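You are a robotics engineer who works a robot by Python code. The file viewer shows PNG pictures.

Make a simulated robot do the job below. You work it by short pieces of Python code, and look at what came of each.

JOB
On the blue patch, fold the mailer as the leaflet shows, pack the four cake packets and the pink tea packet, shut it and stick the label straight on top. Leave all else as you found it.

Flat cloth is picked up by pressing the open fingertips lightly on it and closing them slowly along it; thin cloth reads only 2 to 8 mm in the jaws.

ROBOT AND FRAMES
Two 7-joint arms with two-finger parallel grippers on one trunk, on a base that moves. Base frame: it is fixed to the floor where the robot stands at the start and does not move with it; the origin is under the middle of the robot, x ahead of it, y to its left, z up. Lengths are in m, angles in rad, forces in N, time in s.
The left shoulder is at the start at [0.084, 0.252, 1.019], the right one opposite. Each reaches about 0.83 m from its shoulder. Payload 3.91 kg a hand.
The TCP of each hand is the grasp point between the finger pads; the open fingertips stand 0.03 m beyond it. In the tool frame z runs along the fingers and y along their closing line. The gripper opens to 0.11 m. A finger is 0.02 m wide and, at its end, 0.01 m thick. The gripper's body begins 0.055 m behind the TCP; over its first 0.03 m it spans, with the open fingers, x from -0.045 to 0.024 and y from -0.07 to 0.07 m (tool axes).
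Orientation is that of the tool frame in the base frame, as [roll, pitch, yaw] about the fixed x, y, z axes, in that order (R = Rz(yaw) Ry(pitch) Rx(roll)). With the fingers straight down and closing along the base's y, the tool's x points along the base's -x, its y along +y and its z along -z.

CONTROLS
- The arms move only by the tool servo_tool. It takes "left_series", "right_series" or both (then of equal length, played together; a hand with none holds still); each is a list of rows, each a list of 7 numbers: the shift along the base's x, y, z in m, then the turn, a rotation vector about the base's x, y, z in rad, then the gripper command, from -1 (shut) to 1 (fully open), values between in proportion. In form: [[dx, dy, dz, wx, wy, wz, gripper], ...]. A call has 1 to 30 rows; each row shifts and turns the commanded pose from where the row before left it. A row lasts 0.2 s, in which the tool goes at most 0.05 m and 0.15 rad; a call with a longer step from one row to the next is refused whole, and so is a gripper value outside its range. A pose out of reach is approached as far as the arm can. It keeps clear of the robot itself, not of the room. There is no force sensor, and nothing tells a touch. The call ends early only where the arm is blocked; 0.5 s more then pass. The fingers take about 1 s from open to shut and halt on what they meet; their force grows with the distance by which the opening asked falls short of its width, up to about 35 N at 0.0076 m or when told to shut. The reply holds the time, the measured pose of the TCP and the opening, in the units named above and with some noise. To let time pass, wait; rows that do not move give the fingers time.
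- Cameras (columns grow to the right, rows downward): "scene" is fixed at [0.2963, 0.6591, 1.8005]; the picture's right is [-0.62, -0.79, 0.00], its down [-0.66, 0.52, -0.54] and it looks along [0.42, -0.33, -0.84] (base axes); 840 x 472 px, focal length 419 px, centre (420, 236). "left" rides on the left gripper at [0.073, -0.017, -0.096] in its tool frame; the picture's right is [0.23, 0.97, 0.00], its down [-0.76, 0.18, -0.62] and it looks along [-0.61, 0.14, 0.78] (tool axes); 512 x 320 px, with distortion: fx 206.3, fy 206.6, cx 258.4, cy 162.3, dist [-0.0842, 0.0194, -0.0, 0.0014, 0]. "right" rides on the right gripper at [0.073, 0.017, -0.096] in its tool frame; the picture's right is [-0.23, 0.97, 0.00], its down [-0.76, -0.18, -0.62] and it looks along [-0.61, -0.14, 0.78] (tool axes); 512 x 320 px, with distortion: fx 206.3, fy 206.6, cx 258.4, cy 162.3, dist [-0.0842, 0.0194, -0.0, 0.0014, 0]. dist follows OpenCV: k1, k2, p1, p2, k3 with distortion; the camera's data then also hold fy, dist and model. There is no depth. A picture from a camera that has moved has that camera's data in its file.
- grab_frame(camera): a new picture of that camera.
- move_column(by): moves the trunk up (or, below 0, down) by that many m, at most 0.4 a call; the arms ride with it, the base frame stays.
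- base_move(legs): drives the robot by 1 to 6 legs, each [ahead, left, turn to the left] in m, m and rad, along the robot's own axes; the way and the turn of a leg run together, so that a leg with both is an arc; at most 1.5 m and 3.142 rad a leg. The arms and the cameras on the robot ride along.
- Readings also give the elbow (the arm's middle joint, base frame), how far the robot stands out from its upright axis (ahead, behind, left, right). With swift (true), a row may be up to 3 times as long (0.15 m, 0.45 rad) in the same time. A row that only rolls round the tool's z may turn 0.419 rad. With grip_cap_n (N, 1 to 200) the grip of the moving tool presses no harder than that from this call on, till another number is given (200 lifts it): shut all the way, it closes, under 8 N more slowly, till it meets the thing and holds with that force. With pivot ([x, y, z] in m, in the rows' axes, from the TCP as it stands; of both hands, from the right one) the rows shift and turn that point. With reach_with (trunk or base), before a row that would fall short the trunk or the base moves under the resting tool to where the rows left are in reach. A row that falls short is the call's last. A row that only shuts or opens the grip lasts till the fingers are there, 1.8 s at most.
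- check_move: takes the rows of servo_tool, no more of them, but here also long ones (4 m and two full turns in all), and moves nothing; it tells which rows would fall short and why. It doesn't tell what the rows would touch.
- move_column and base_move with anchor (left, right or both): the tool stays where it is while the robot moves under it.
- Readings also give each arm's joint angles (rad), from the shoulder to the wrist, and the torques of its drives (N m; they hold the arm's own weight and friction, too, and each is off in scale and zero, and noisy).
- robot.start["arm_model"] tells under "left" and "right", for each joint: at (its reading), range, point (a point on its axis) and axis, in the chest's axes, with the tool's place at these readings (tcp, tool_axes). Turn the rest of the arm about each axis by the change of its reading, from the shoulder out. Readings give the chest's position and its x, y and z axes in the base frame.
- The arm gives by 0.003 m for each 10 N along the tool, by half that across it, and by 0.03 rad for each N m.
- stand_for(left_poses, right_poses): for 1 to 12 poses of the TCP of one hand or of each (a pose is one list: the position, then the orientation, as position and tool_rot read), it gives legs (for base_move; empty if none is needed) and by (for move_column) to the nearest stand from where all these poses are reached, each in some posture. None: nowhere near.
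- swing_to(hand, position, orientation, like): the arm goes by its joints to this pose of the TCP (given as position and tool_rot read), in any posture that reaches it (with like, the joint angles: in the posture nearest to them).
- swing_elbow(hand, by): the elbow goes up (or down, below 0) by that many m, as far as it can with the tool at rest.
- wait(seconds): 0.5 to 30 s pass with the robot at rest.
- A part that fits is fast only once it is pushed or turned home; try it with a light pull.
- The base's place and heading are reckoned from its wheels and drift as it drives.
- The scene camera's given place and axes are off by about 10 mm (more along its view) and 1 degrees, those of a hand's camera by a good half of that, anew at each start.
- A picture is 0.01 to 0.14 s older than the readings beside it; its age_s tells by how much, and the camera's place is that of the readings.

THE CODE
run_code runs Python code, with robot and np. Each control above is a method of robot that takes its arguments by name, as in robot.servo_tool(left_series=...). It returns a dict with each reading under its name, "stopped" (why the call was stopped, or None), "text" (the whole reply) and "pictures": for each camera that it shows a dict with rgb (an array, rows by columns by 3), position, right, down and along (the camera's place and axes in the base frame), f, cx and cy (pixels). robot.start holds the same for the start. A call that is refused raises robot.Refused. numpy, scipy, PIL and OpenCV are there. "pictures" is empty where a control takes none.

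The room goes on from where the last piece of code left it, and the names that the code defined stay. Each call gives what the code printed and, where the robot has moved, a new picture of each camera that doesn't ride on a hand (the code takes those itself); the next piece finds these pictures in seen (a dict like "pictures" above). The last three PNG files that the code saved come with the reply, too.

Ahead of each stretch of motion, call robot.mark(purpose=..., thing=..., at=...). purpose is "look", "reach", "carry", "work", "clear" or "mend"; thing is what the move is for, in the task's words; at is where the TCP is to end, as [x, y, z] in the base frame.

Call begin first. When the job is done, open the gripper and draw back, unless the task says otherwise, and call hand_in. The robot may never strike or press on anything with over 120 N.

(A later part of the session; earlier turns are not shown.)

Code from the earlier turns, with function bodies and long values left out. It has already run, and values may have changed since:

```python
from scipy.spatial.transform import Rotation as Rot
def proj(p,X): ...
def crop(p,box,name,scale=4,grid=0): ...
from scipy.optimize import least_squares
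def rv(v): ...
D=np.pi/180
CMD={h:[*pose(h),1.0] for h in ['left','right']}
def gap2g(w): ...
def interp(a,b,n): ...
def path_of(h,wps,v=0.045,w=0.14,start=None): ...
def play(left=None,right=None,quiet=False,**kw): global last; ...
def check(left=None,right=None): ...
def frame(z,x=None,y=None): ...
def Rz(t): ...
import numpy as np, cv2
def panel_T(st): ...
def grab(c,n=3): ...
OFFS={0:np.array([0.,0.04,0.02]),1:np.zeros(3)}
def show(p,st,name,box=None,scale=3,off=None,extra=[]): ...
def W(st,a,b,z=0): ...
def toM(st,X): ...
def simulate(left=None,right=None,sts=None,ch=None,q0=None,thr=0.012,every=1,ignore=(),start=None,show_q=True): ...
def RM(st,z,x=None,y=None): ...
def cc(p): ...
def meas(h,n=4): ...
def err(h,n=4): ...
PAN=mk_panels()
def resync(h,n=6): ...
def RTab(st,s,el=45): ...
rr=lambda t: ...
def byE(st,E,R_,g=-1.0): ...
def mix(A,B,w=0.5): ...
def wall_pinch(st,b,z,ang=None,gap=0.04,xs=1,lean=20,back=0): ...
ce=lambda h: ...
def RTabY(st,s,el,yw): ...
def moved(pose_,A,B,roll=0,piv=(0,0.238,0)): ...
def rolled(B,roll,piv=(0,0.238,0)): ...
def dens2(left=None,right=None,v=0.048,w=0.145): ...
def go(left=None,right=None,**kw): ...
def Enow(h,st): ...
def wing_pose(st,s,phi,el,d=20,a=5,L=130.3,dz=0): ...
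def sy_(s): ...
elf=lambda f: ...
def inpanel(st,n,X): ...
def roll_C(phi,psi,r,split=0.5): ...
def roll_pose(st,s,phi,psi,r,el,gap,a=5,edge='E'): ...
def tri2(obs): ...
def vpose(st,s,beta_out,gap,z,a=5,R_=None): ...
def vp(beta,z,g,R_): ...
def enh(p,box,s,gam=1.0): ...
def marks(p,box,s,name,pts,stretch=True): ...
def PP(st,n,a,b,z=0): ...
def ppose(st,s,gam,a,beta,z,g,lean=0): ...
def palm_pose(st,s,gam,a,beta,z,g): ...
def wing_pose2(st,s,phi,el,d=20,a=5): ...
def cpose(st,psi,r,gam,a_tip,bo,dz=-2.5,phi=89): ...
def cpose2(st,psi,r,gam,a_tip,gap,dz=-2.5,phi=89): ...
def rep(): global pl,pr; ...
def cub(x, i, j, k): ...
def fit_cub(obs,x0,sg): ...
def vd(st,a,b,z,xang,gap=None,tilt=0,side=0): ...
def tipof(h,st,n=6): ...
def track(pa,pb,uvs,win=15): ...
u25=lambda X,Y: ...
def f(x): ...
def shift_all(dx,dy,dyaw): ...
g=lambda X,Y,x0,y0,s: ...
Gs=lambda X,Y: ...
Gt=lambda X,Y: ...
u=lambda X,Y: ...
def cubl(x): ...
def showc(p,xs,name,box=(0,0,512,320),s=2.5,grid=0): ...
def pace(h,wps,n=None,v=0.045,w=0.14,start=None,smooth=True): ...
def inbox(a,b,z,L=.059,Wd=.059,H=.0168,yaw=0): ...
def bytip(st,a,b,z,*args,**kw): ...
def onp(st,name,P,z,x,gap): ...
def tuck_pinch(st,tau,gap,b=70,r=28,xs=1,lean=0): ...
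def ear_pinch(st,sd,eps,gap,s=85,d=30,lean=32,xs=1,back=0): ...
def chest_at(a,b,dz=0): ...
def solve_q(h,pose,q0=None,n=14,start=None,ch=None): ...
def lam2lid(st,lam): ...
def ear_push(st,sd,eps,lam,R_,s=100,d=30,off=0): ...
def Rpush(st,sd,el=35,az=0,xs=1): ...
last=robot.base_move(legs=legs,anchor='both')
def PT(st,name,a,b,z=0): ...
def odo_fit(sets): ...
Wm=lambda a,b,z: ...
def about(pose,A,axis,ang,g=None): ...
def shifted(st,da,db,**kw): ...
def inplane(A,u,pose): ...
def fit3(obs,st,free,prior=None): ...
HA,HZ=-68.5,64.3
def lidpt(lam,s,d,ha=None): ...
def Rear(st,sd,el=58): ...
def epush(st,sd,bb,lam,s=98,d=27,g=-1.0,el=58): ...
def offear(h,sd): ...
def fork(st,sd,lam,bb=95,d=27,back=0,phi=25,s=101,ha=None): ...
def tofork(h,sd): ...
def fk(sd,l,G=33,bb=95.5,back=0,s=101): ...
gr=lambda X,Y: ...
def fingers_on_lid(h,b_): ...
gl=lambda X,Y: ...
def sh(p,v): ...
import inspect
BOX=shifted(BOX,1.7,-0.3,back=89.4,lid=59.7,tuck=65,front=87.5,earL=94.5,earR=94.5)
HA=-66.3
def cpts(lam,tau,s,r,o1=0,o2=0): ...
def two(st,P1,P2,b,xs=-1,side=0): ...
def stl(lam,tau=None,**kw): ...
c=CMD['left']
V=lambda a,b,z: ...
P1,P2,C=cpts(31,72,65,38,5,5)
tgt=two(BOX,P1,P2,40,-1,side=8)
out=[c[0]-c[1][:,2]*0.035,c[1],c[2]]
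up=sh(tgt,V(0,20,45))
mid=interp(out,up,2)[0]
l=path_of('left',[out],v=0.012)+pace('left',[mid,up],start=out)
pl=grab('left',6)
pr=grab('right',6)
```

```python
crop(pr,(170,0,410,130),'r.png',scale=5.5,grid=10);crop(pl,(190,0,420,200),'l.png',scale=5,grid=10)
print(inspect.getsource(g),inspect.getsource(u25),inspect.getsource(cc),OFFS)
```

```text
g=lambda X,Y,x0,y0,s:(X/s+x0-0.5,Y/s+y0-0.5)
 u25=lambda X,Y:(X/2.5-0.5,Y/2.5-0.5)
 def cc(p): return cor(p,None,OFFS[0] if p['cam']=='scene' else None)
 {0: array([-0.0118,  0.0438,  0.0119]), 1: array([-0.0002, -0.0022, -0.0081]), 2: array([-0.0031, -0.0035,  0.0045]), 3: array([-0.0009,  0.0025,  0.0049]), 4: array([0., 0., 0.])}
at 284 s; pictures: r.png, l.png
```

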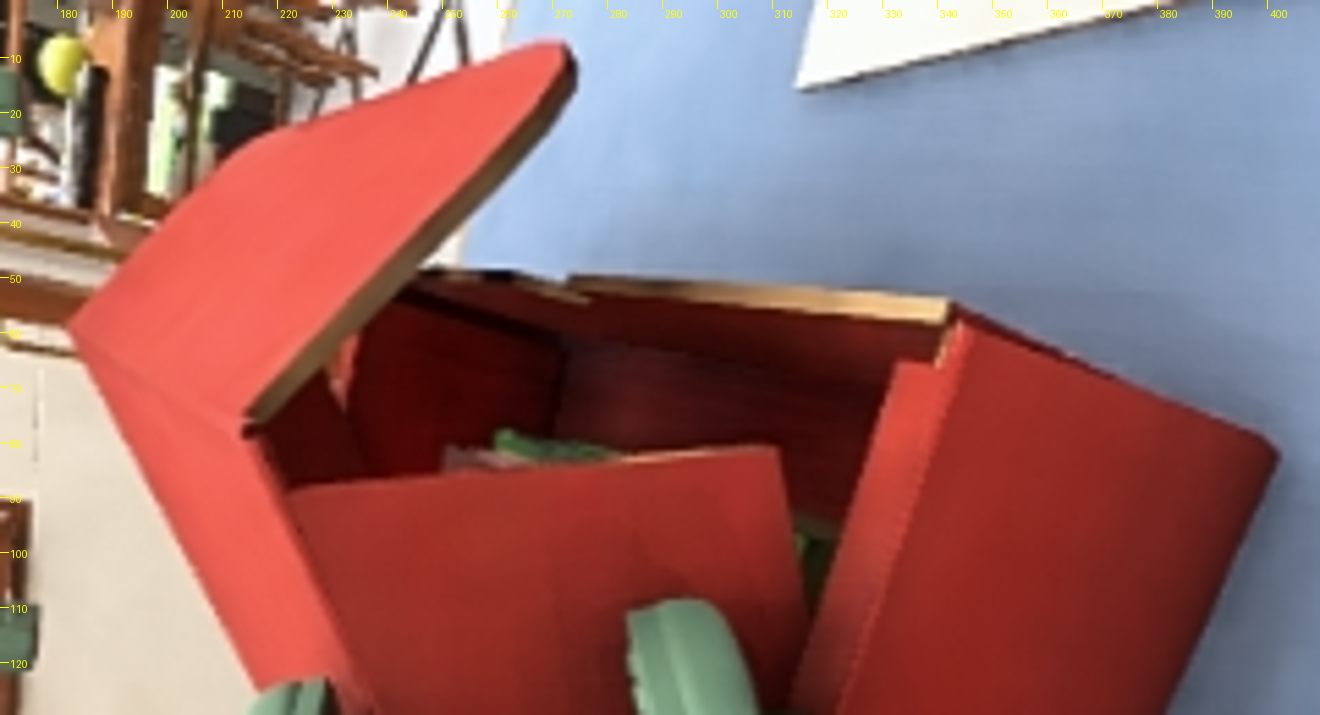

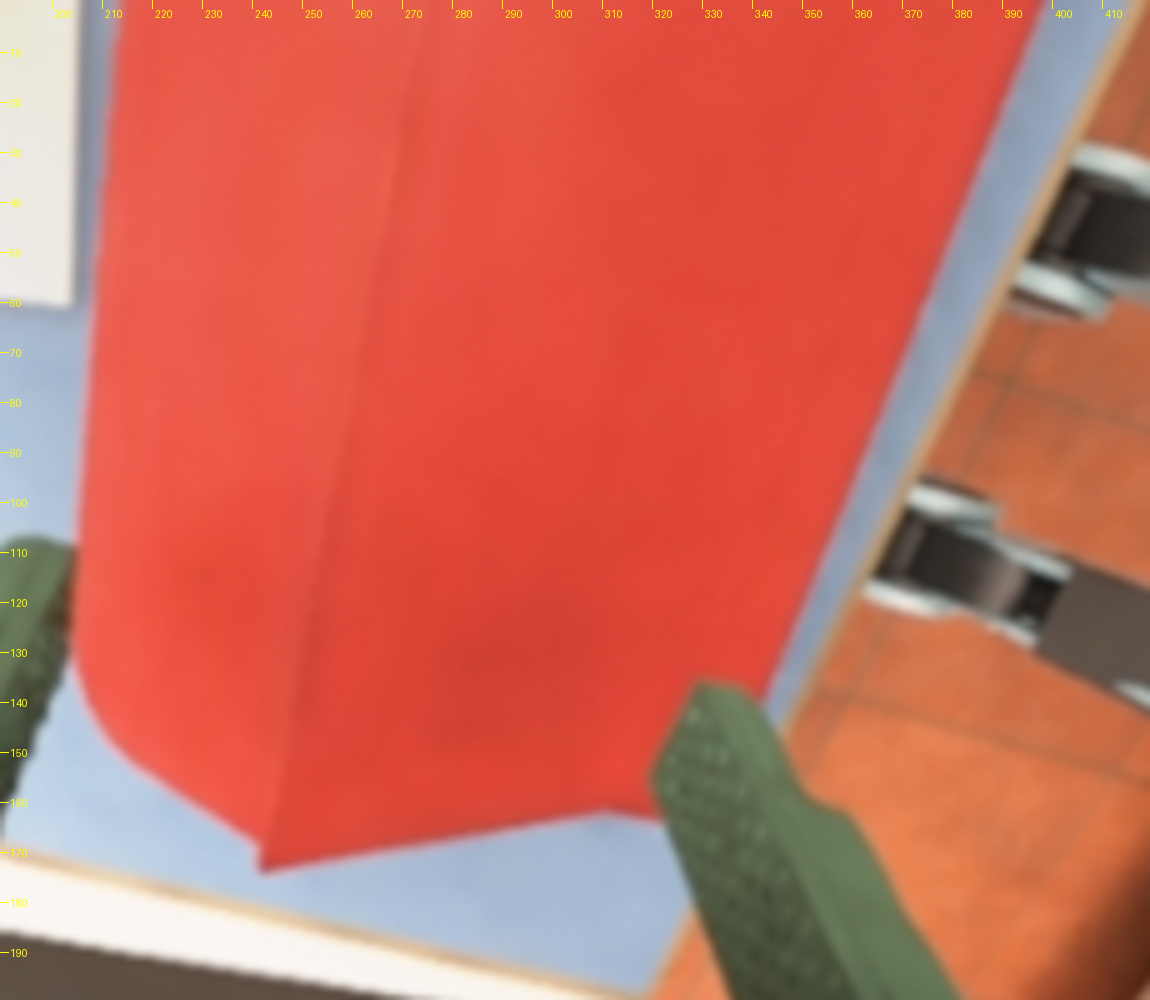

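```python
def fit4(pts,lines,st,free,prior=None):
    x0=np.array([st.get(k,0) for k in free],float);sg=np.array([(prior or {}).get(k,{'x':.02,'y':.02,'yaw':.1,'zz':.002,'roll':.05,'pitch':.05}.get(k,10)) for k in free])
    def f(x):
        s2=dict(st,**dict(zip(free,x)));T=panel_T(dict(s2,z=s2['zz']));P=lambda n,p:T[n][0]@(np.r_[p,0][:3]/1000)+T[n][1]
        r=[proj(cc(p),P(n,Q))[0]-np.array(uv) for p,n,Q,uv in pts]
        for p,n,A,B,uvs in lines:
            a,b=P(n,A),P(n,B);U=proj(cc(p),a+np.linspace(-.05,1.05,60)[:,None]*(b-a))
            for uv in uvs:
                k=min(np.argmin(np.linalg.norm(U-uv,axis=1)),58);t=U[k+1]-U[k];t/=np.linalg.norm(t);d=np.array(uv)-U[k];r.append([t[0]*d[1]-t[1]*d[0]])
        return np.r_[np.concatenate(r),(x-x0)/sg]
    s=least_squares(f,x0,x_scale=sg,loss='soft_l1');s2=dict(st,**dict(zip(free,map(float,s.x))));sd=np.sqrt(np.diag(np.linalg.pinv(s.jac.T@s.jac)))
    print('res',np.round(s.fun[:-len(free)],1));print(', '.join('%s=%.4g±%.2g'%(k,s2[k],d) for k,d in zip(free,sd)),'| in BOX',np.round(toM(BOX,[s2['x'],s2['y'],s2['zz']])*1000,1),'yaw %.2f'%((s2['yaw']-BOX['yaw'])/D))
    return s2
print(np.round(np.array(PAN['front']['poly'])*1000,1)[[0,1,2,-2,-1]])
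gr=lambda X,Y:g(X,Y,170,0,5.5);gl=lambda X,Y:g(X,Y,190,0,5)
pts=[(pr,'lid',(-258.5,95,-1.1),gr(68,325)),(pr,'lid',(-258.5,-97.1,-1.1),gr(243,432)),(pr,'front',(128.1,-105,0),gr(948,310)),(pr,'base',(65.6,-108,0),gr(1278,455)),(pr,'earR',(-234,-151.4,-1.1),gr(778,447)),(pl,'lid',(-258.5,97.1,-1.1),gl(259,873))]
lines=[(pl,'lid',(-128.8,-97,-1.1),(-128.8,97,-1.1),[gl(1043,5),gl(765,695)]),(pl,'lid',(-258.5,-97,-1.1),(-258.5,97,-1.1),[gl(420,50),gl(345,450),gl(285,780)]),(pl,'tuck',(-316.5,-74,-1.1),(-316.5,74,-1.1),[gl(124,5),gl(78,520)]),
(pr,'front',(128.1,-97,-1.1),(128.1,97,-1.1),[gr(570,276),gr(900,294)]),(pr,'tuck',(-316.5,-74,-1.1),(-316.5,74,-1.1),[gr(300,122),gr(520,46)]),(pr,'outR',(-64,-109,-1.1),(64,-109,-1.1),[gr(1168,710)])]
b2=fit4(pts,lines[:-1],BOX,['x','y','yaw','lid','tuck','earR','front'],prior={'front':2})
show(pl,b2,'l.png',scale=2.5);show(pr,b2,'r.png',scale=2.5)
```

```text
[[  65.6  105.4    0. ]
 [ 128.1  105.4    0. ]
 [ 128.1   10.8    0. ]
 [ 128.1 -105.4    0. ]
 [  65.6 -105.4    0. ]]
res [-0.3 -0.9 -0.1 -0.1  0.2  0.2 -0.5 -0.1  0.2 -1.3  1.  -0.4  2.3  1.5  0.2 -0.3 -0.8  0.8  0.8 -0.9  0.4 -0.8 -0.4]
x=0.7302±0.00043, y=0.6848±0.00061, yaw=-0.1848±0.0039, lid=57.48±0.24, tuck=71.32±0.73, earR=89.26±1.4, front=87.13±0.51 | in BOX [4.6 8.1 0. ] yaw 1.79
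at 284 s; pictures: l.png, r.png
```

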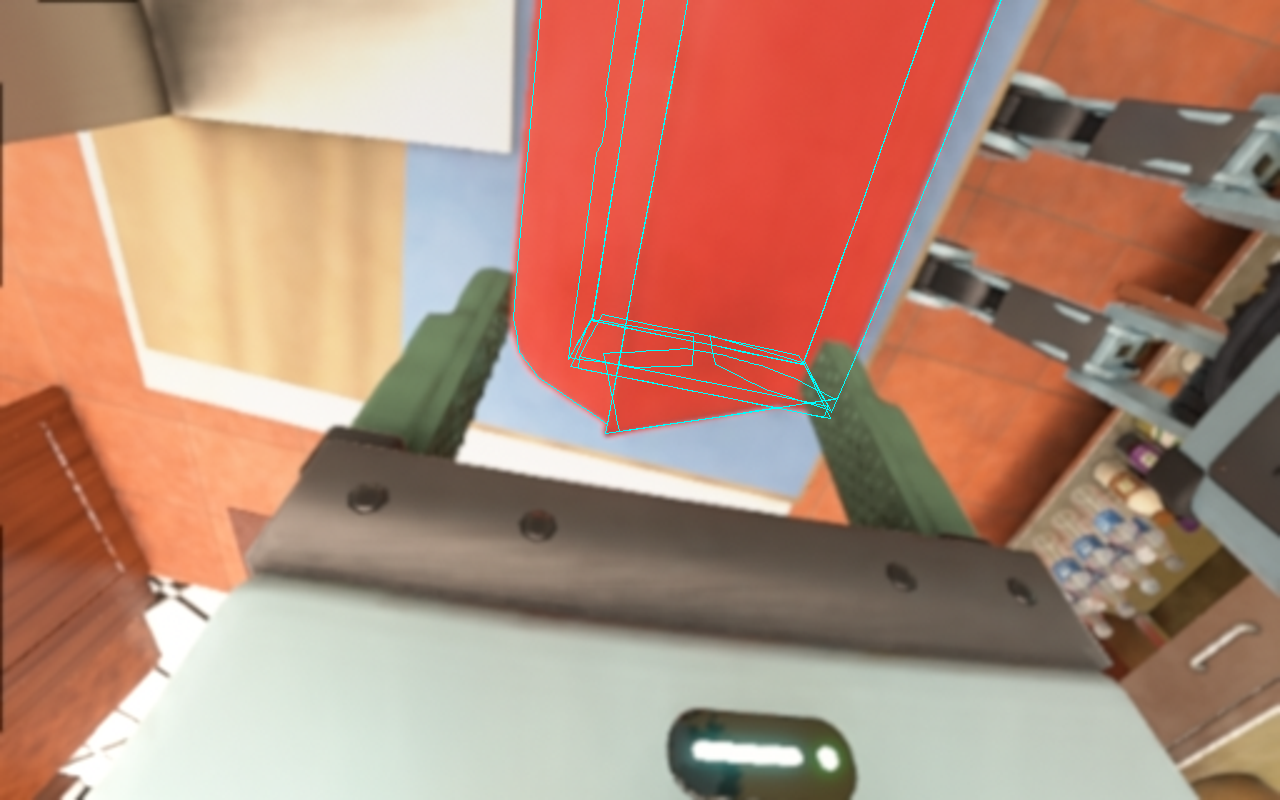

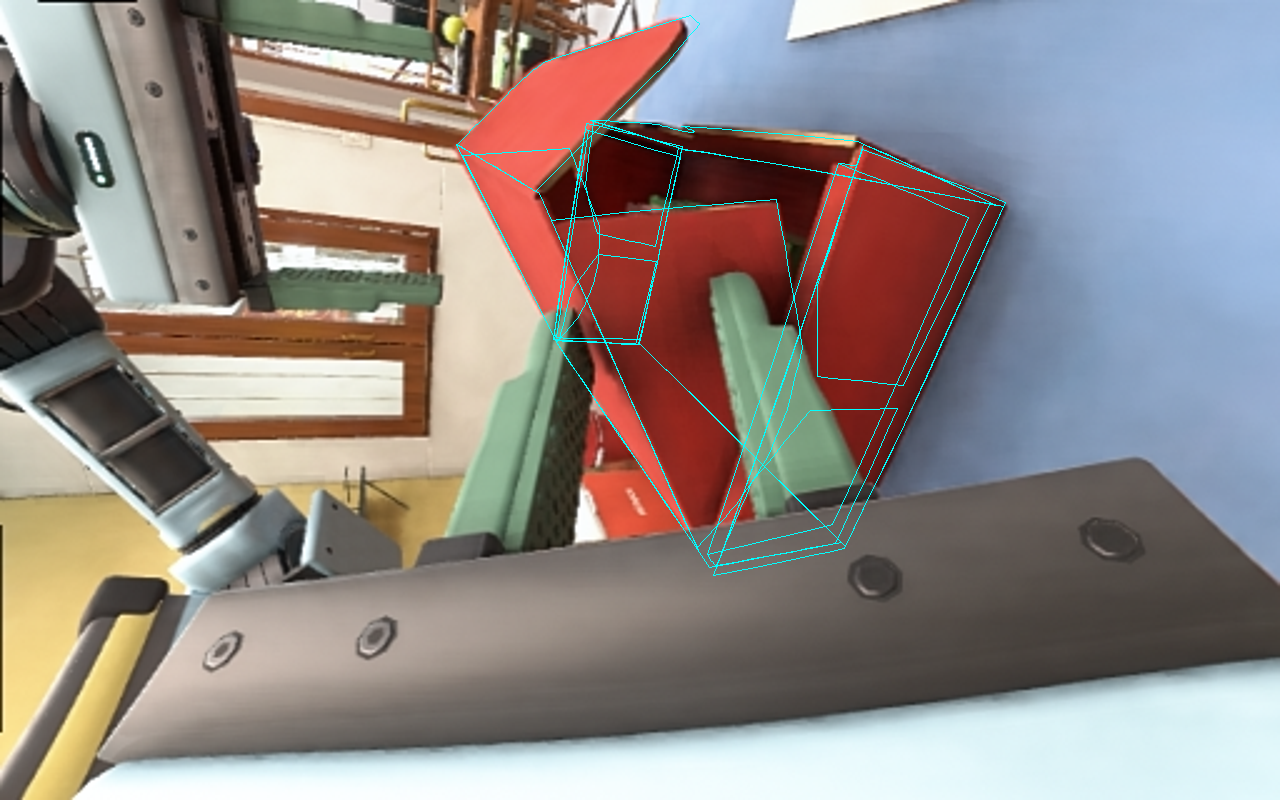

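```python
BOX=dict(b2,earL=89);resync('left',10)
P1,P2,C=cpts(32,73,65,38);G0=np.linalg.norm(P2-P1);print(G0)
tgt=two(BOX,P1,P2,38,-1,side=4)
l=pace('left',[sh(tgt,V(0,0,12))],v=0.02);l=[[p[0],p[1],tgt[2]] for p in l]+path_of('left',[tgt],v=0.006,start=sh(tgt,V(0,0,12)))
simulate(l,None,BOX,thr=0.02)
play(l,None)
pl=grab('left',6);pr=grab('right',6)
show(pl,BOX,'l.png',scale=2.5);show(pr,BOX,'r.png',scale=2.5)
print(err('left'));fingers_on_lid('left',BOX)
```

```text
85.35525820650709
   ('left', 'fingers', 'lid') -0.0 mm @3
   ('left', 'fingers', 'tuck') -0.8 mm @3
   ('right', 'fingers', 'earR') 2.6 mm @0
   ('right', 'fingers', 'ftR') 19.5 mm @0
   ('right', 'fingers', 'inR') 9.8 mm @0
   ('right', 'fingers', 'lid') 2.0 mm @0
   ('right', 'fingers', 'outR') 11.1 mm @0
   ('right', 'fingers', 'spR') 9.8 mm @0
left q end [ 2.51  0.22 -2.27  1.71 -1.01  0.95 -0.4 ] margin [0.43 0.62 0.3  0.8  1.85 1.01 2.54] elbow [-0.133  0.45   0.456]
t=285.2 stopped=None
 left p=[0.762  0.7204 1.0768] err(mm)=[-2.7  1.4 -0.2] rot_err=[0.002 0.003 0.001] gap=0.0858 q=[ 2.46  0.24 -2.23  1.71 -1.06  0.98 -0.37] tq=[10.5  1.2  6.6 -3.4  0.   0.  -0. ]
 right p=[0.7177 0.5633 1.0563] err(mm)=[ 2.3 -1.9  0.8] rot_err=[ 0.001 -0.005 -0.005] gap=0.0335 q=[ 2.17  0.84 -2.31  1.92  0.42  0.39 -1.07] tq=[16.3 -4.6  6.9 -2.   0.2  0.4 -0.1]
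 left joints allow a turn about the tool's z of: [2.618, -3.665]
(array([-1.0367,  0.5807, -0.3121]), array([0.0027, 0.0019, 0.0007]))
left 1 [-63.7  38.4  -0.5]
left -1 [-140.1   38.5   38.5]
at 285 s; pictures: scene, l.png, r.png
```

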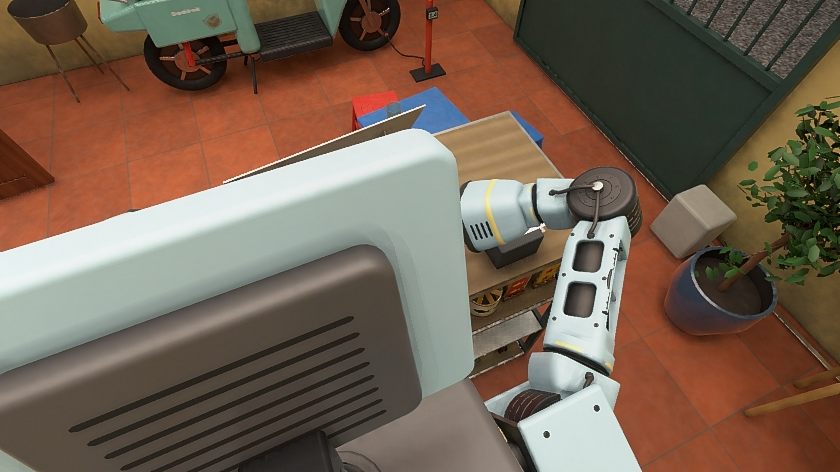

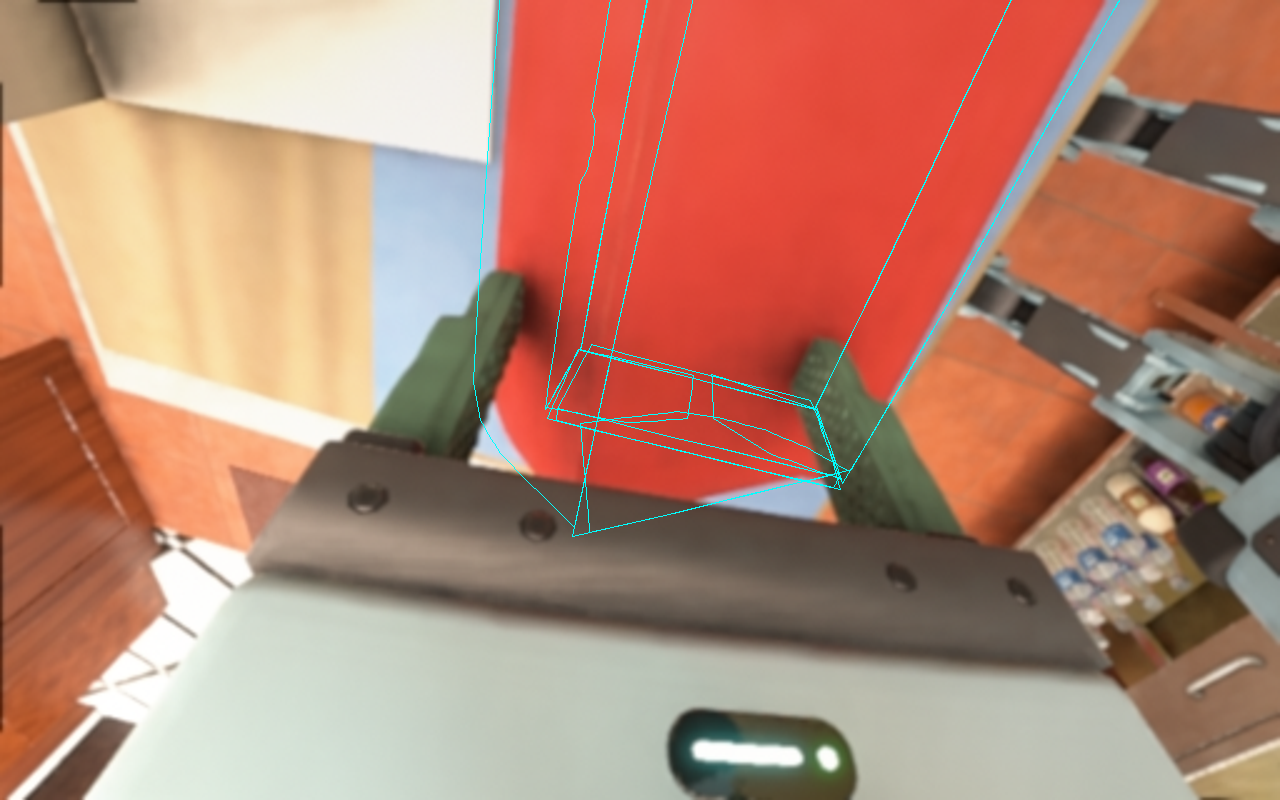

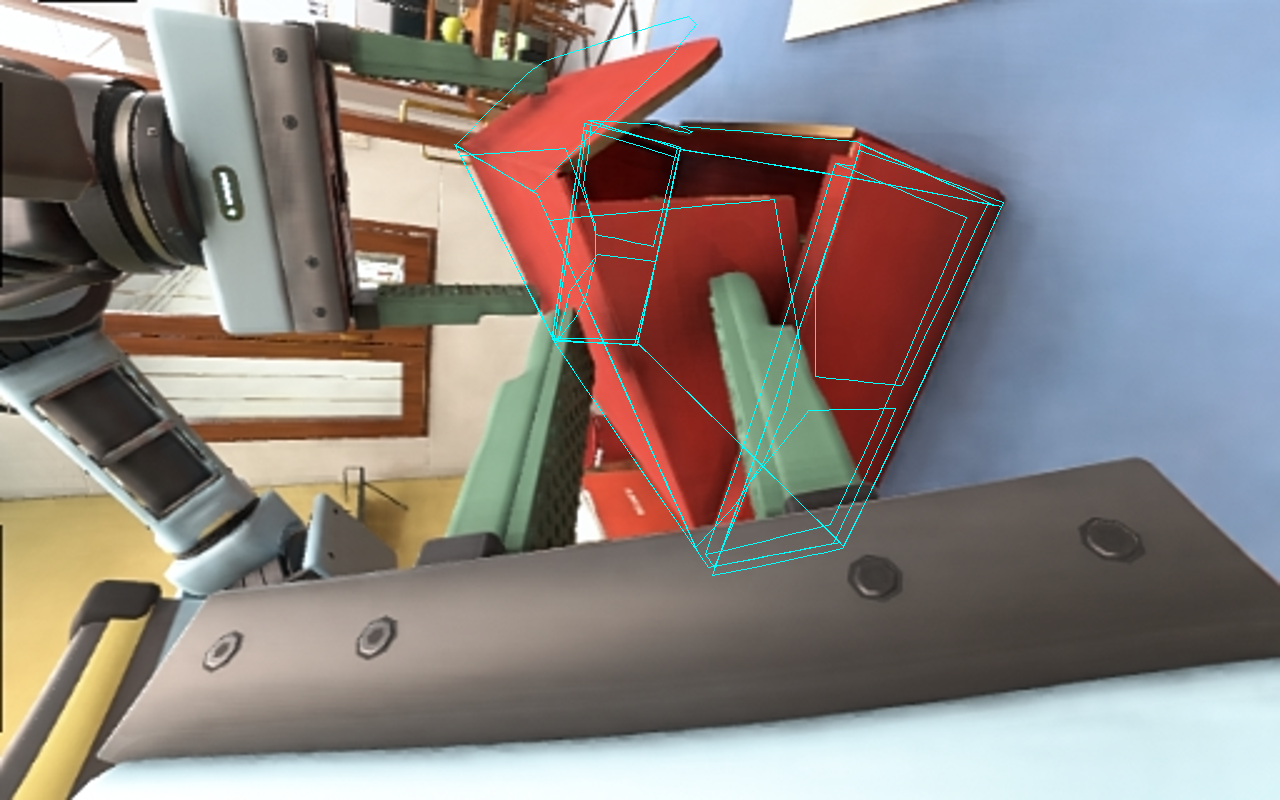

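```python
crop(pr,(170,0,410,130),'r.png',scale=5.5,grid=10);crop(pl,(180,0,460,210),'l.png',scale=4.5,grid=10)
```

```text
at 285 s; pictures: r.png, l.png
```

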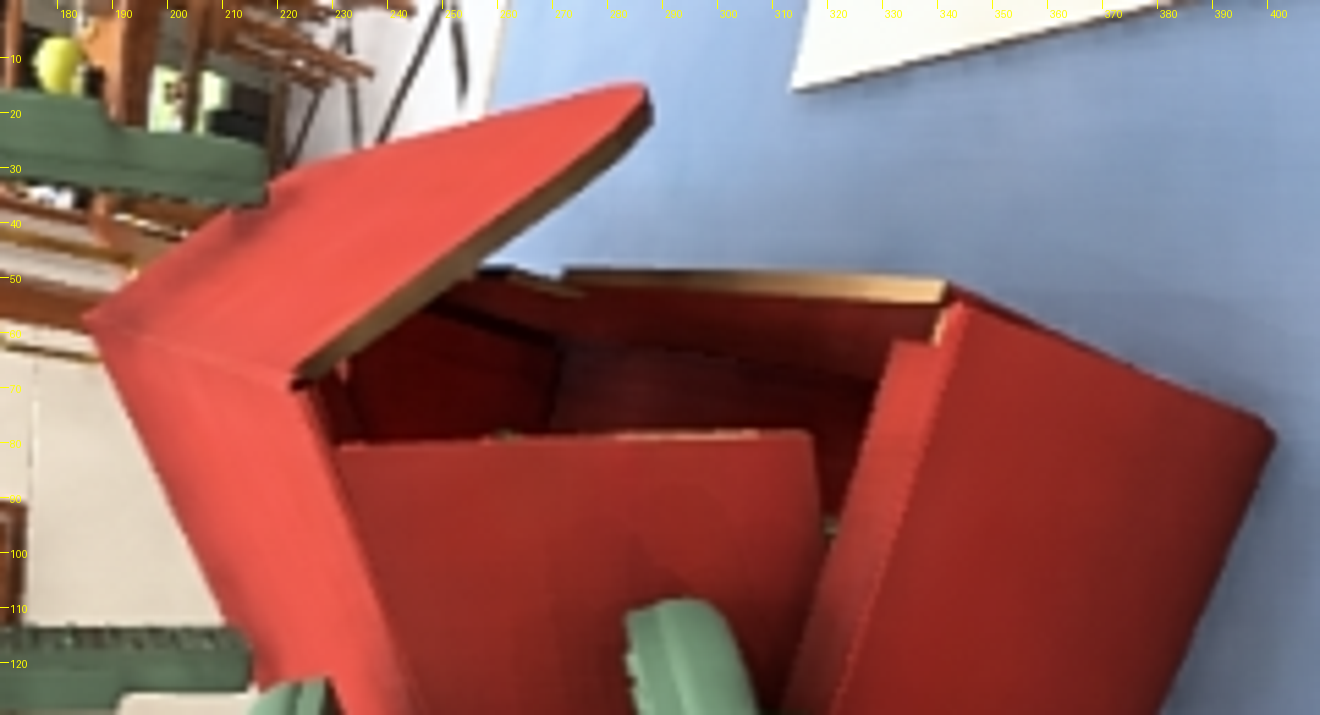

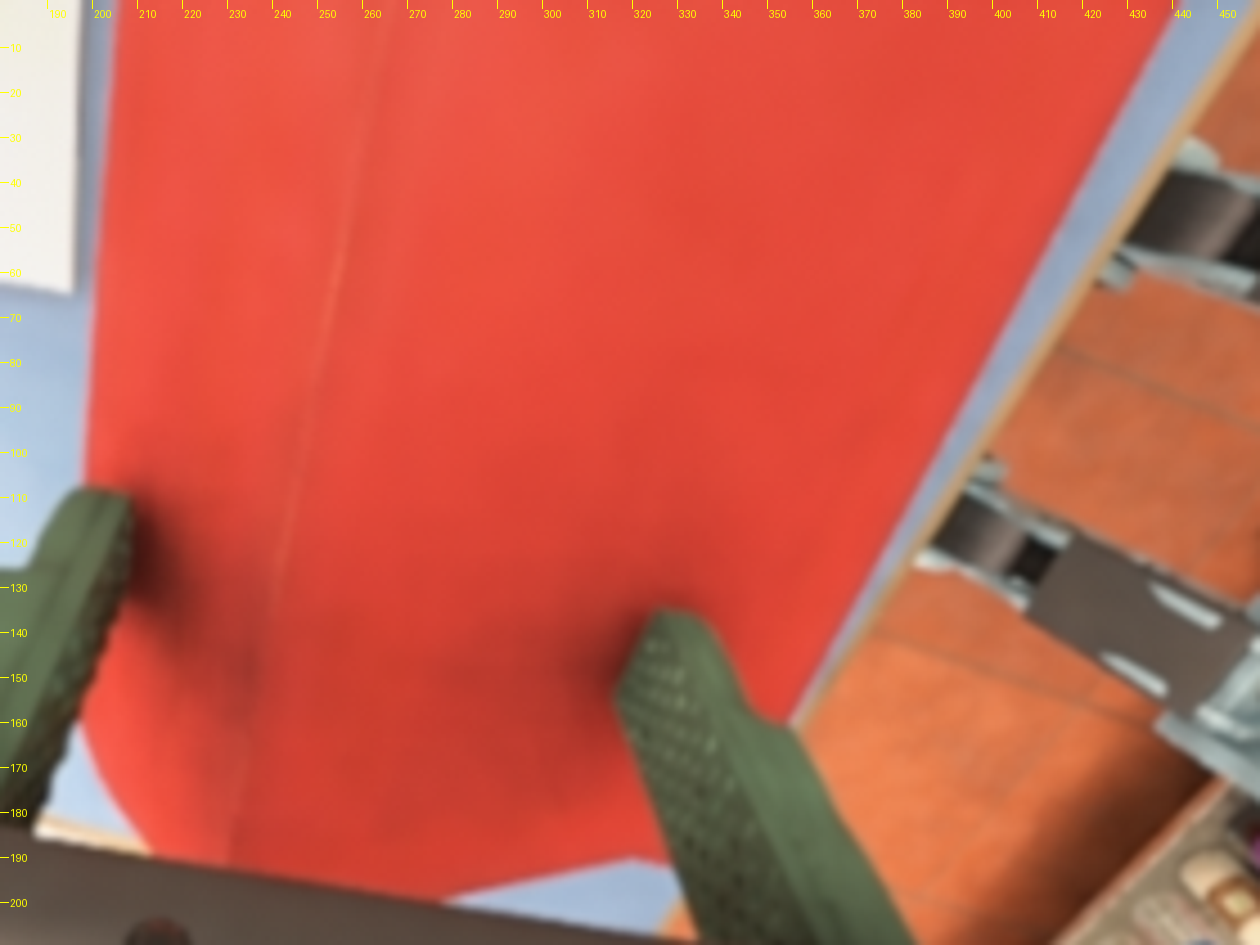

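```python
gl=lambda X,Y:g(X,Y,180,0,4.5)
pts=[(pr,'lid',(-258.5,95,-1.1),gr(84,318)),(pr,'lid',(-258.5,-97.1,-1.1),gr(292,385)),(pr,'front',(128.1,-105,0),gr(945,291)),(pr,'base',(65.6,-108,0),gr(1274,438)),(pr,'earR',(-234,-151.4,-1.1),gr(810,432))]
lines=[(pl,'lid',(-128.8,-97,-1.1),(-128.8,97,-1.1),[gl(1180,5),gl(792,722)]),(pl,'lid',(-258.5,-97,-1.1),(-258.5,97,-1.1),[gl(362,120),gl(305,460),gl(235,830)]),(pl,'tuck',(-316.5,-74,-1.1),(-316.5,74,-1.1),[gl(118,5),gl(84,470)]),(pl,'lid',(-128.8,97.1,-1.1),(-258.5,97.1,-1.1),[gl(450,900),gl(625,860)]),
(pr,'front',(128.1,-97,-1.1),(128.1,97,-1.1),[gr(566,269),gr(900,279)]),(pr,'tuck',(-316.5,-74,-1.1),(-316.5,74,-1.1),[gr(330,163),gr(600,88)])]
b3=fit4(pts,lines,BOX,['x','y','yaw','lid','tuck','earR','front'],prior={'front':2})
def fingers_on(h,b_,name,o):
    G=last[h+'_finger_gap'];p_,R_=meas(h,10);Rl,tl=panel_T(dict(b_,z=b_['zz']))[name]
    return [np.round(Rl.T@(p_+R_@np.array([0,sy*G/2,.0287])-tl)*1000+[o,0,0],1) for sy in (1,-1)]
print(fingers_on('left',b3,'lid',128.8)[0],fingers_on('left',b3,'tuck',258.5)[1])
c=CMD['right']
fen=bytip(b3,-77.5,36,53,180,90,tilt=-20)
print(np.round(Rz(-b3['yaw'])@fen[1],2))
```

```text
res [ 0.  -1.2  0.3 -0.3  0.3  0.3  0.2 -0.4  0.2 -1.5  2.9  1.2  2.2 -0.2 -0.4  1.1  0.3  0.3  1.3 -0.5  0.1 -1.6 -0.5]
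x=0.7313±0.00041, y=0.6842±0.00059, yaw=-0.1727±0.0039, lid=59.96±0.25, tuck=77.96±0.7, earR=89.89±1.4, front=87.53±0.5 | in BOX [ 1.2 -0.4  0. ] yaw 0.69
[-63.   39.   -3.6] [-33.7  38.   -4.3]
[[-0.94  0.    0.34]
 [ 0.    1.   -0.  ]
 [-0.34  0.   -0.94]]
at 285 s; pictures: none, as the robot has not moved
```

```python
BOX=dict(b3,earL=89.9)
c=CMD['right']
fen=bytip(BOX,-79,36,53,180,90,tilt=-20)
out=[c[0]-c[1][:,2]*0.03,c[1],c[2]]
pre=sh(fen,V(-25,-10,15))
print(np.round(Rot.from_matrix(fen[1]@out[1].T).as_rotvec()/D))
for sgn in (1,-1):
    m1=bytip(BOX,-60,-150,115,sgn*60,50,tilt=0,side=0)
    # intermediate orientation: hand leaning to the right, turned about its own axis
    def ori(lean,back,xang):
        return Rz(BOX['yaw'])@rv([lean*D,0,0])@rv([0,-back*D,0])@Rz(xang*D)@frame([0,0,-1],[1,0,0])
    def tp(a,b,z,R_,G): return [W(BOX,a/1000,b/1000,z/1000)-R_@np.array([0,0,.03]),R_,gap2g(G/1000)]
    m1=tp(-45,-155,110,ori(50,15,sgn*55),50);m2=tp(-105,-90,90,ori(25,20,sgn*120),75)
    r=path_of('right',[out],v=0.012)+pace('right',[m1,m2,pre],start=out)+path_of('right',[fen],v=0.015,start=pre)
    print(sgn,len(r),np.round(Rz(-BOX['yaw'])@m1[1][:,2],2));simulate(None,r[2:],BOX,thr=0.02)
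```

```text
[-78. -84. 136.]
1 30 [ 0.26  0.74 -0.62]
   ('left', 'fingers', 'lid') 2.4 mm @0
   ('left', 'fingers', 'tuck') 4.8 mm @0
   ('right', 'fingers', 'back') 4.0 mm @27
   ('right', 'fingers', 'btL') 14.8 mm @27
   ('right', 'fingers', 'earL') 9.9 mm @27
   ('right', 'fingers', 'inL') 13.1 mm @27
   ('right', 'fingers', 'lid') 5.8 mm @27
   ('right', 'fingers', 'outL') 17.8 mm @27
   ('right', 'fingers', 'spL') 14.4 mm @27
right q end [ 2.71 -0.27 -2.29  1.99 -1.32  0.61 -1.25] margin [0.11 0.13 0.   0.04 0.8  1.39 1.75] elbow [-0.184  0.003  0.502]
-1 31 [ 0.26  0.74 -0.62]
   ('left', 'fingers', 'lid') 2.4 mm @0
   ('left', 'fingers', 'tuck') 4.8 mm @0
   ('right', 'IK', '-') -20.7 mm @17
   ('right', 'fingers', 'back') 4.0 mm @28
   ('right', 'fingers', 'btL') 14.8 mm @28
   ('right', 'fingers', 'earL') 9.9 mm @28
   ('right', 'fingers', 'inL') 13.1 mm @28
   ('right', 'fingers', 'lid') 5.8 mm @28
   ('right', 'fingers', 'outL') 17.8 mm @28
   ('right', 'fingers', 'spL') 14.4 mm @28
right q end [ 0.47 -0.28 -0.21  2.23 -2.86  2.01  3.  ] margin [0.35 0.12 0.   0.05 0.   0.   0.  ] elbow [-0.316 -0.01  -0.03 ]
at 285 s; pictures: none, as the robot has not moved
```

```python
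for tl in (8,14):
    fen=bytip(BOX,-78.5,36,52,180,90,tilt=-tl);pre=sh(fen,V(-18,-10,15))
    m1=tp(-30,-150,112,ori(48,5,55),50);m2=tp(-95,-85,92,ori(22,8,120),75)
    r=path_of('right',[out],v=0.012)+pace('right',[m1,m2,pre],start=out)+path_of('right',[fen],v=0.015,start=pre)
    print(tl,len(r));simulate(None,r[2:],BOX,thr=0.03)
    print(check(None,r))
```

```text
8 28
   ('left', 'fingers', 'lid') 2.4 mm @0
   ('left', 'fingers', 'tuck') 4.8 mm @0
   ('right', 'body', 'L') 2.2 mm @25
   ('right', 'fingers', 'L') 25.8 mm @19
   ('right', 'fingers', 'back') 2.6 mm @25
   ('right', 'fingers', 'btL') 14.6 mm @25
   ('right', 'fingers', 'earL') 8.3 mm @25
   ('right', 'fingers', 'earR') 15.4 mm @12
   ('right', 'fingers', 'inL') 12.7 mm @25
   ('right', 'fingers', 'lid') 3.8 mm @25
   ('right', 'fingers', 'outL') 17.6 mm @25
   ('right', 'fingers', 'spL') 13.3 mm @25
   ('right', 'fore', 'L') 21.5 mm @25
   ('right', 'wrist', 'L') 6.6 mm @25
right q end [ 2.55 -0.14 -2.24  1.86 -1.07  0.77 -1.61] margin [0.19 0.26 0.   0.25 1.8  1.24 1.39] elbow [-0.144 -0.035  0.473]
every row is in reach
14 28
   ('left', 'fingers', 'lid') 2.4 mm @0
   ('left', 'fingers', 'tuck') 4.8 mm @0
   ('right', 'body', 'L') 14.1 mm @19
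   ('right', 'fingers', 'L') 28.8 mm @19
   ('right', 'fingers', 'back') 2.7 mm @25
   ('right', 'fingers', 'btL') 14.7 mm @25
   ('right', 'fingers', 'earL') 9.1 mm @25
   ('right', 'fingers', 'earR') 15.4 mm @12
   ('right', 'fingers', 'inL') 12.8 mm @25
   ('right', 'fingers', 'lid') 4.9 mm @25
   ('right', 'fingers', 'outL') 17.7 mm @25
   ('right', 'fingers', 'spL') 13.8 mm @25
   ('right', 'wrist', 'L') 25.6 mm @25
right q end [ 2.66 -0.22 -2.29  1.93 -1.14  0.65 -1.47] margin [0.19 0.18 0.   0.24 1.72 1.36 1.53] elbow [-0.169 -0.011  0.493]
every row is in reach
at 285 s; pictures: scene
```

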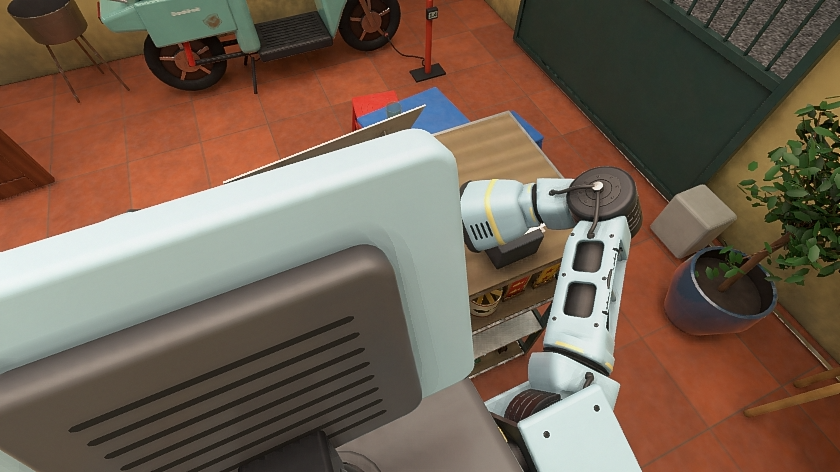

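```python
fen=bytip(BOX,-78,36,52,180,90,tilt=-17);pre=sh(fen,V(-15,-8,8))
m1=tp(-35,-152,112,ori(48,6,55),50);m2=tp(-103,-85,88,ori(22,11,120),75)
r=path_of('right',[out],v=0.012)+pace('right',[m1,m2,pre],start=out)
simulate(None,r[2:],BOX,thr=0.03)
t=check(None,r);print(t)
if 'every row is in reach' in t:
    robot.mark(purpose='reach',thing='mailer back wall (to steady it)',at=[float(v) for v in fen[0]])
    play(None,r)
    pl=grab('left',6);pr=grab('right',6)
    show(pl,BOX,'l.png',scale=2.5);show(pr,BOX,'r.png',scale=2.5)
    print(err('left'),err('right'))
```

```text
('left', 'fingers', 'lid') 2.4 mm @0
   ('left', 'fingers', 'tuck') 4.8 mm @0
   ('right', 'body', 'L') 18.2 mm @20
   ('right', 'fingers', 'back') 13.3 mm @22
   ('right', 'fingers', 'btL') 28.3 mm @24
   ('right', 'fingers', 'earL') 23.7 mm @24
   ('right', 'fingers', 'earR') 19.2 mm @12
   ('right', 'fingers', 'inL') 28.0 mm @24
   ('right', 'fingers', 'lid') 13.3 mm @22
   ('right', 'fingers', 'spL') 28.0 mm @24
right q end [ 2.66 -0.17 -2.23  2.03 -1.32  0.71 -1.29] margin [0.17 0.23 0.   0.17 1.54 1.3  1.71] elbow [-0.167 -0.027  0.497]
every row is in reach
t=291.1 stopped=None
 left p=[0.7638 0.7211 1.0743] err(mm)=[-0.9  2.1 -2.7] rot_err=[ 0.001 -0.001  0.   ] gap=0.0859 q=[ 2.46  0.24 -2.24  1.72 -1.06  0.97 -0.37] tq=[11.3  1.4  6.8 -3.3  0.  -0.2 -0.1]
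 right p=[0.6376 0.7276 1.0341] err(mm)=[ 1.8 -1.6  1.2] rot_err=[-0.005  0.004  0.001] gap=0.0897 q=[ 2.44 -0.02 -2.07  2.02 -1.5   0.98 -1.25] tq=[15.   2.1  4.9 -3.9 -0.4 -0.2 -0.1]
 right joints allow a turn about the tool's z of: [4.189, -1.745]
(array([-0.2981,  1.8585, -1.6418]), array([ 0.0004, -0.0016,  0.0026])) (array([ 1.14  , -1.4456,  1.0082]), array([-0.0048,  0.0049, -0.0003]))
at 291 s; pictures: scene, l.png, r.png
```

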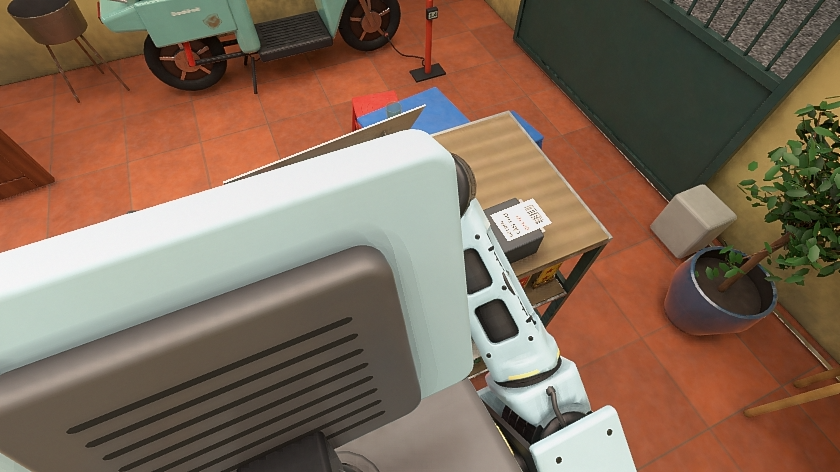

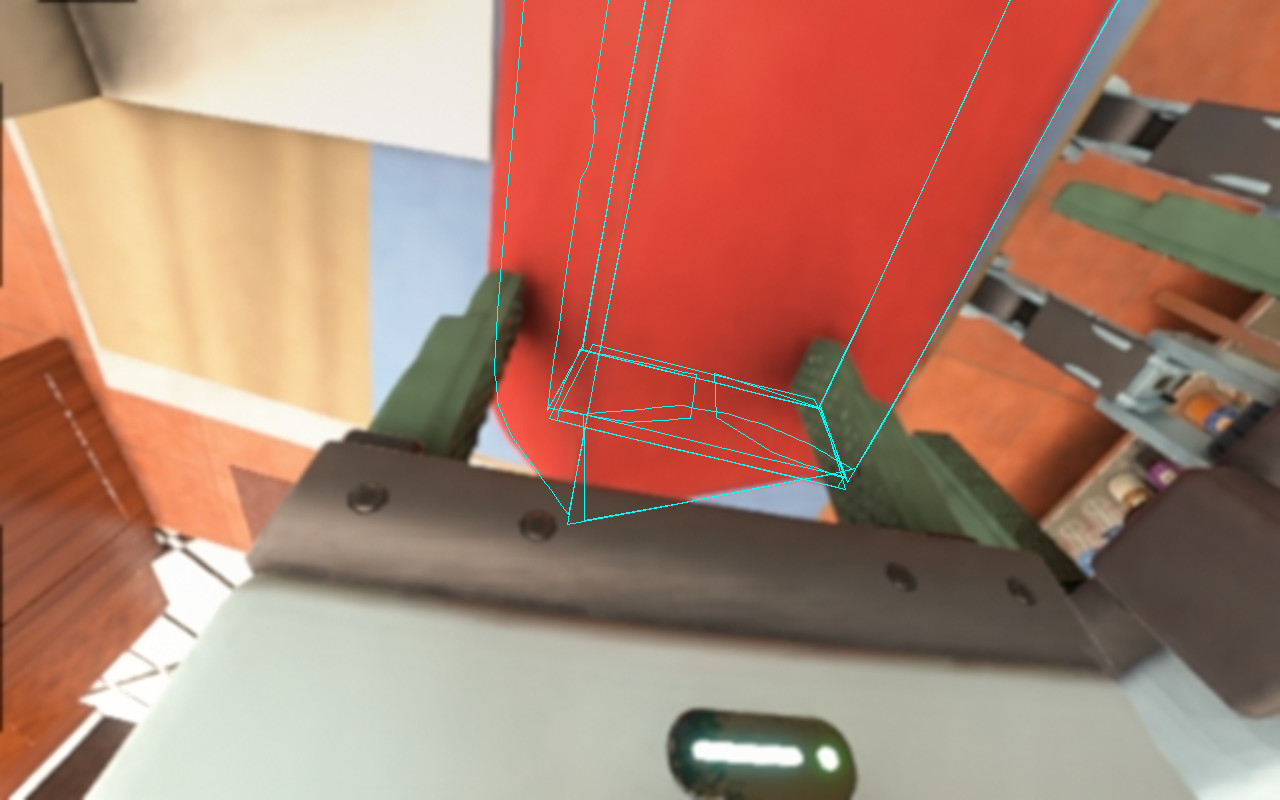

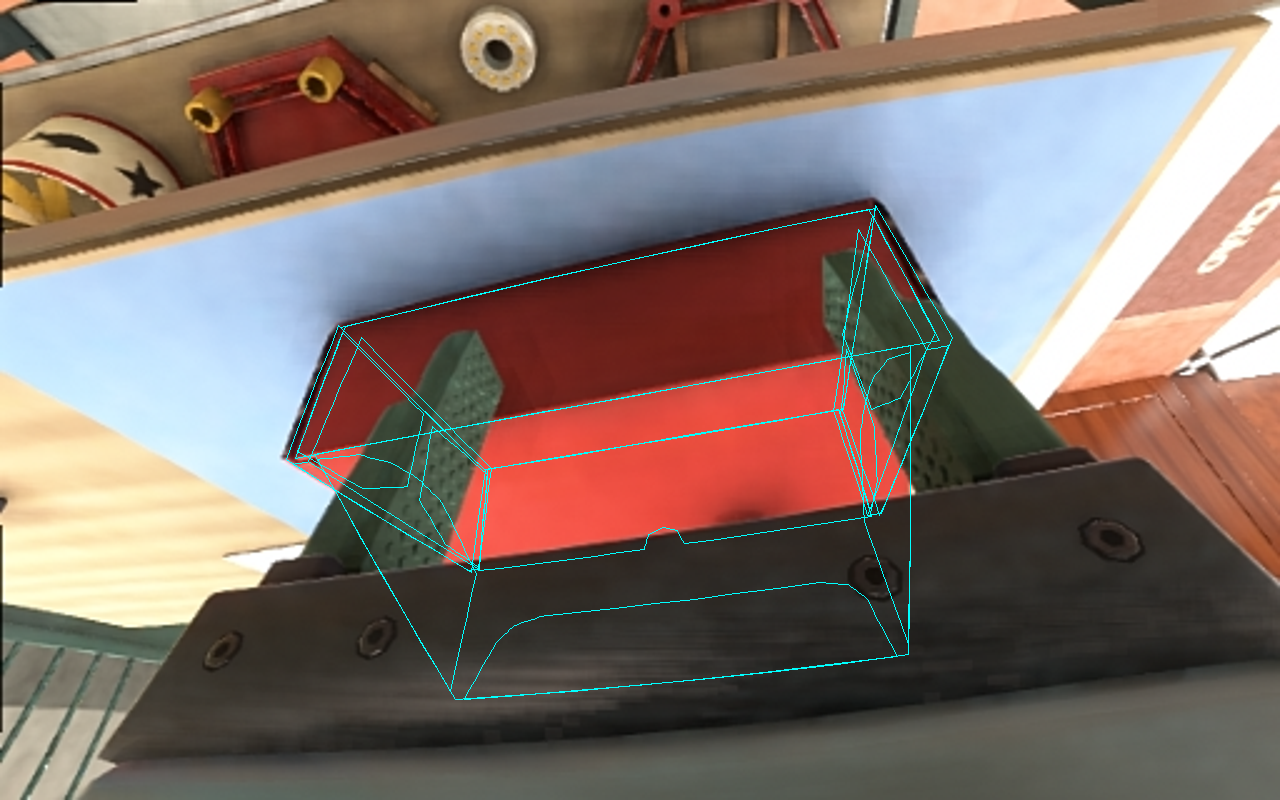

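```python
crop(pr,(100,60,390,210),'r.png',scale=4.5,grid=10);crop(pl,(180,0,470,210),'l.png',scale=4.5,grid=10)
```

```text
at 291 s; pictures: r.png, l.png
```

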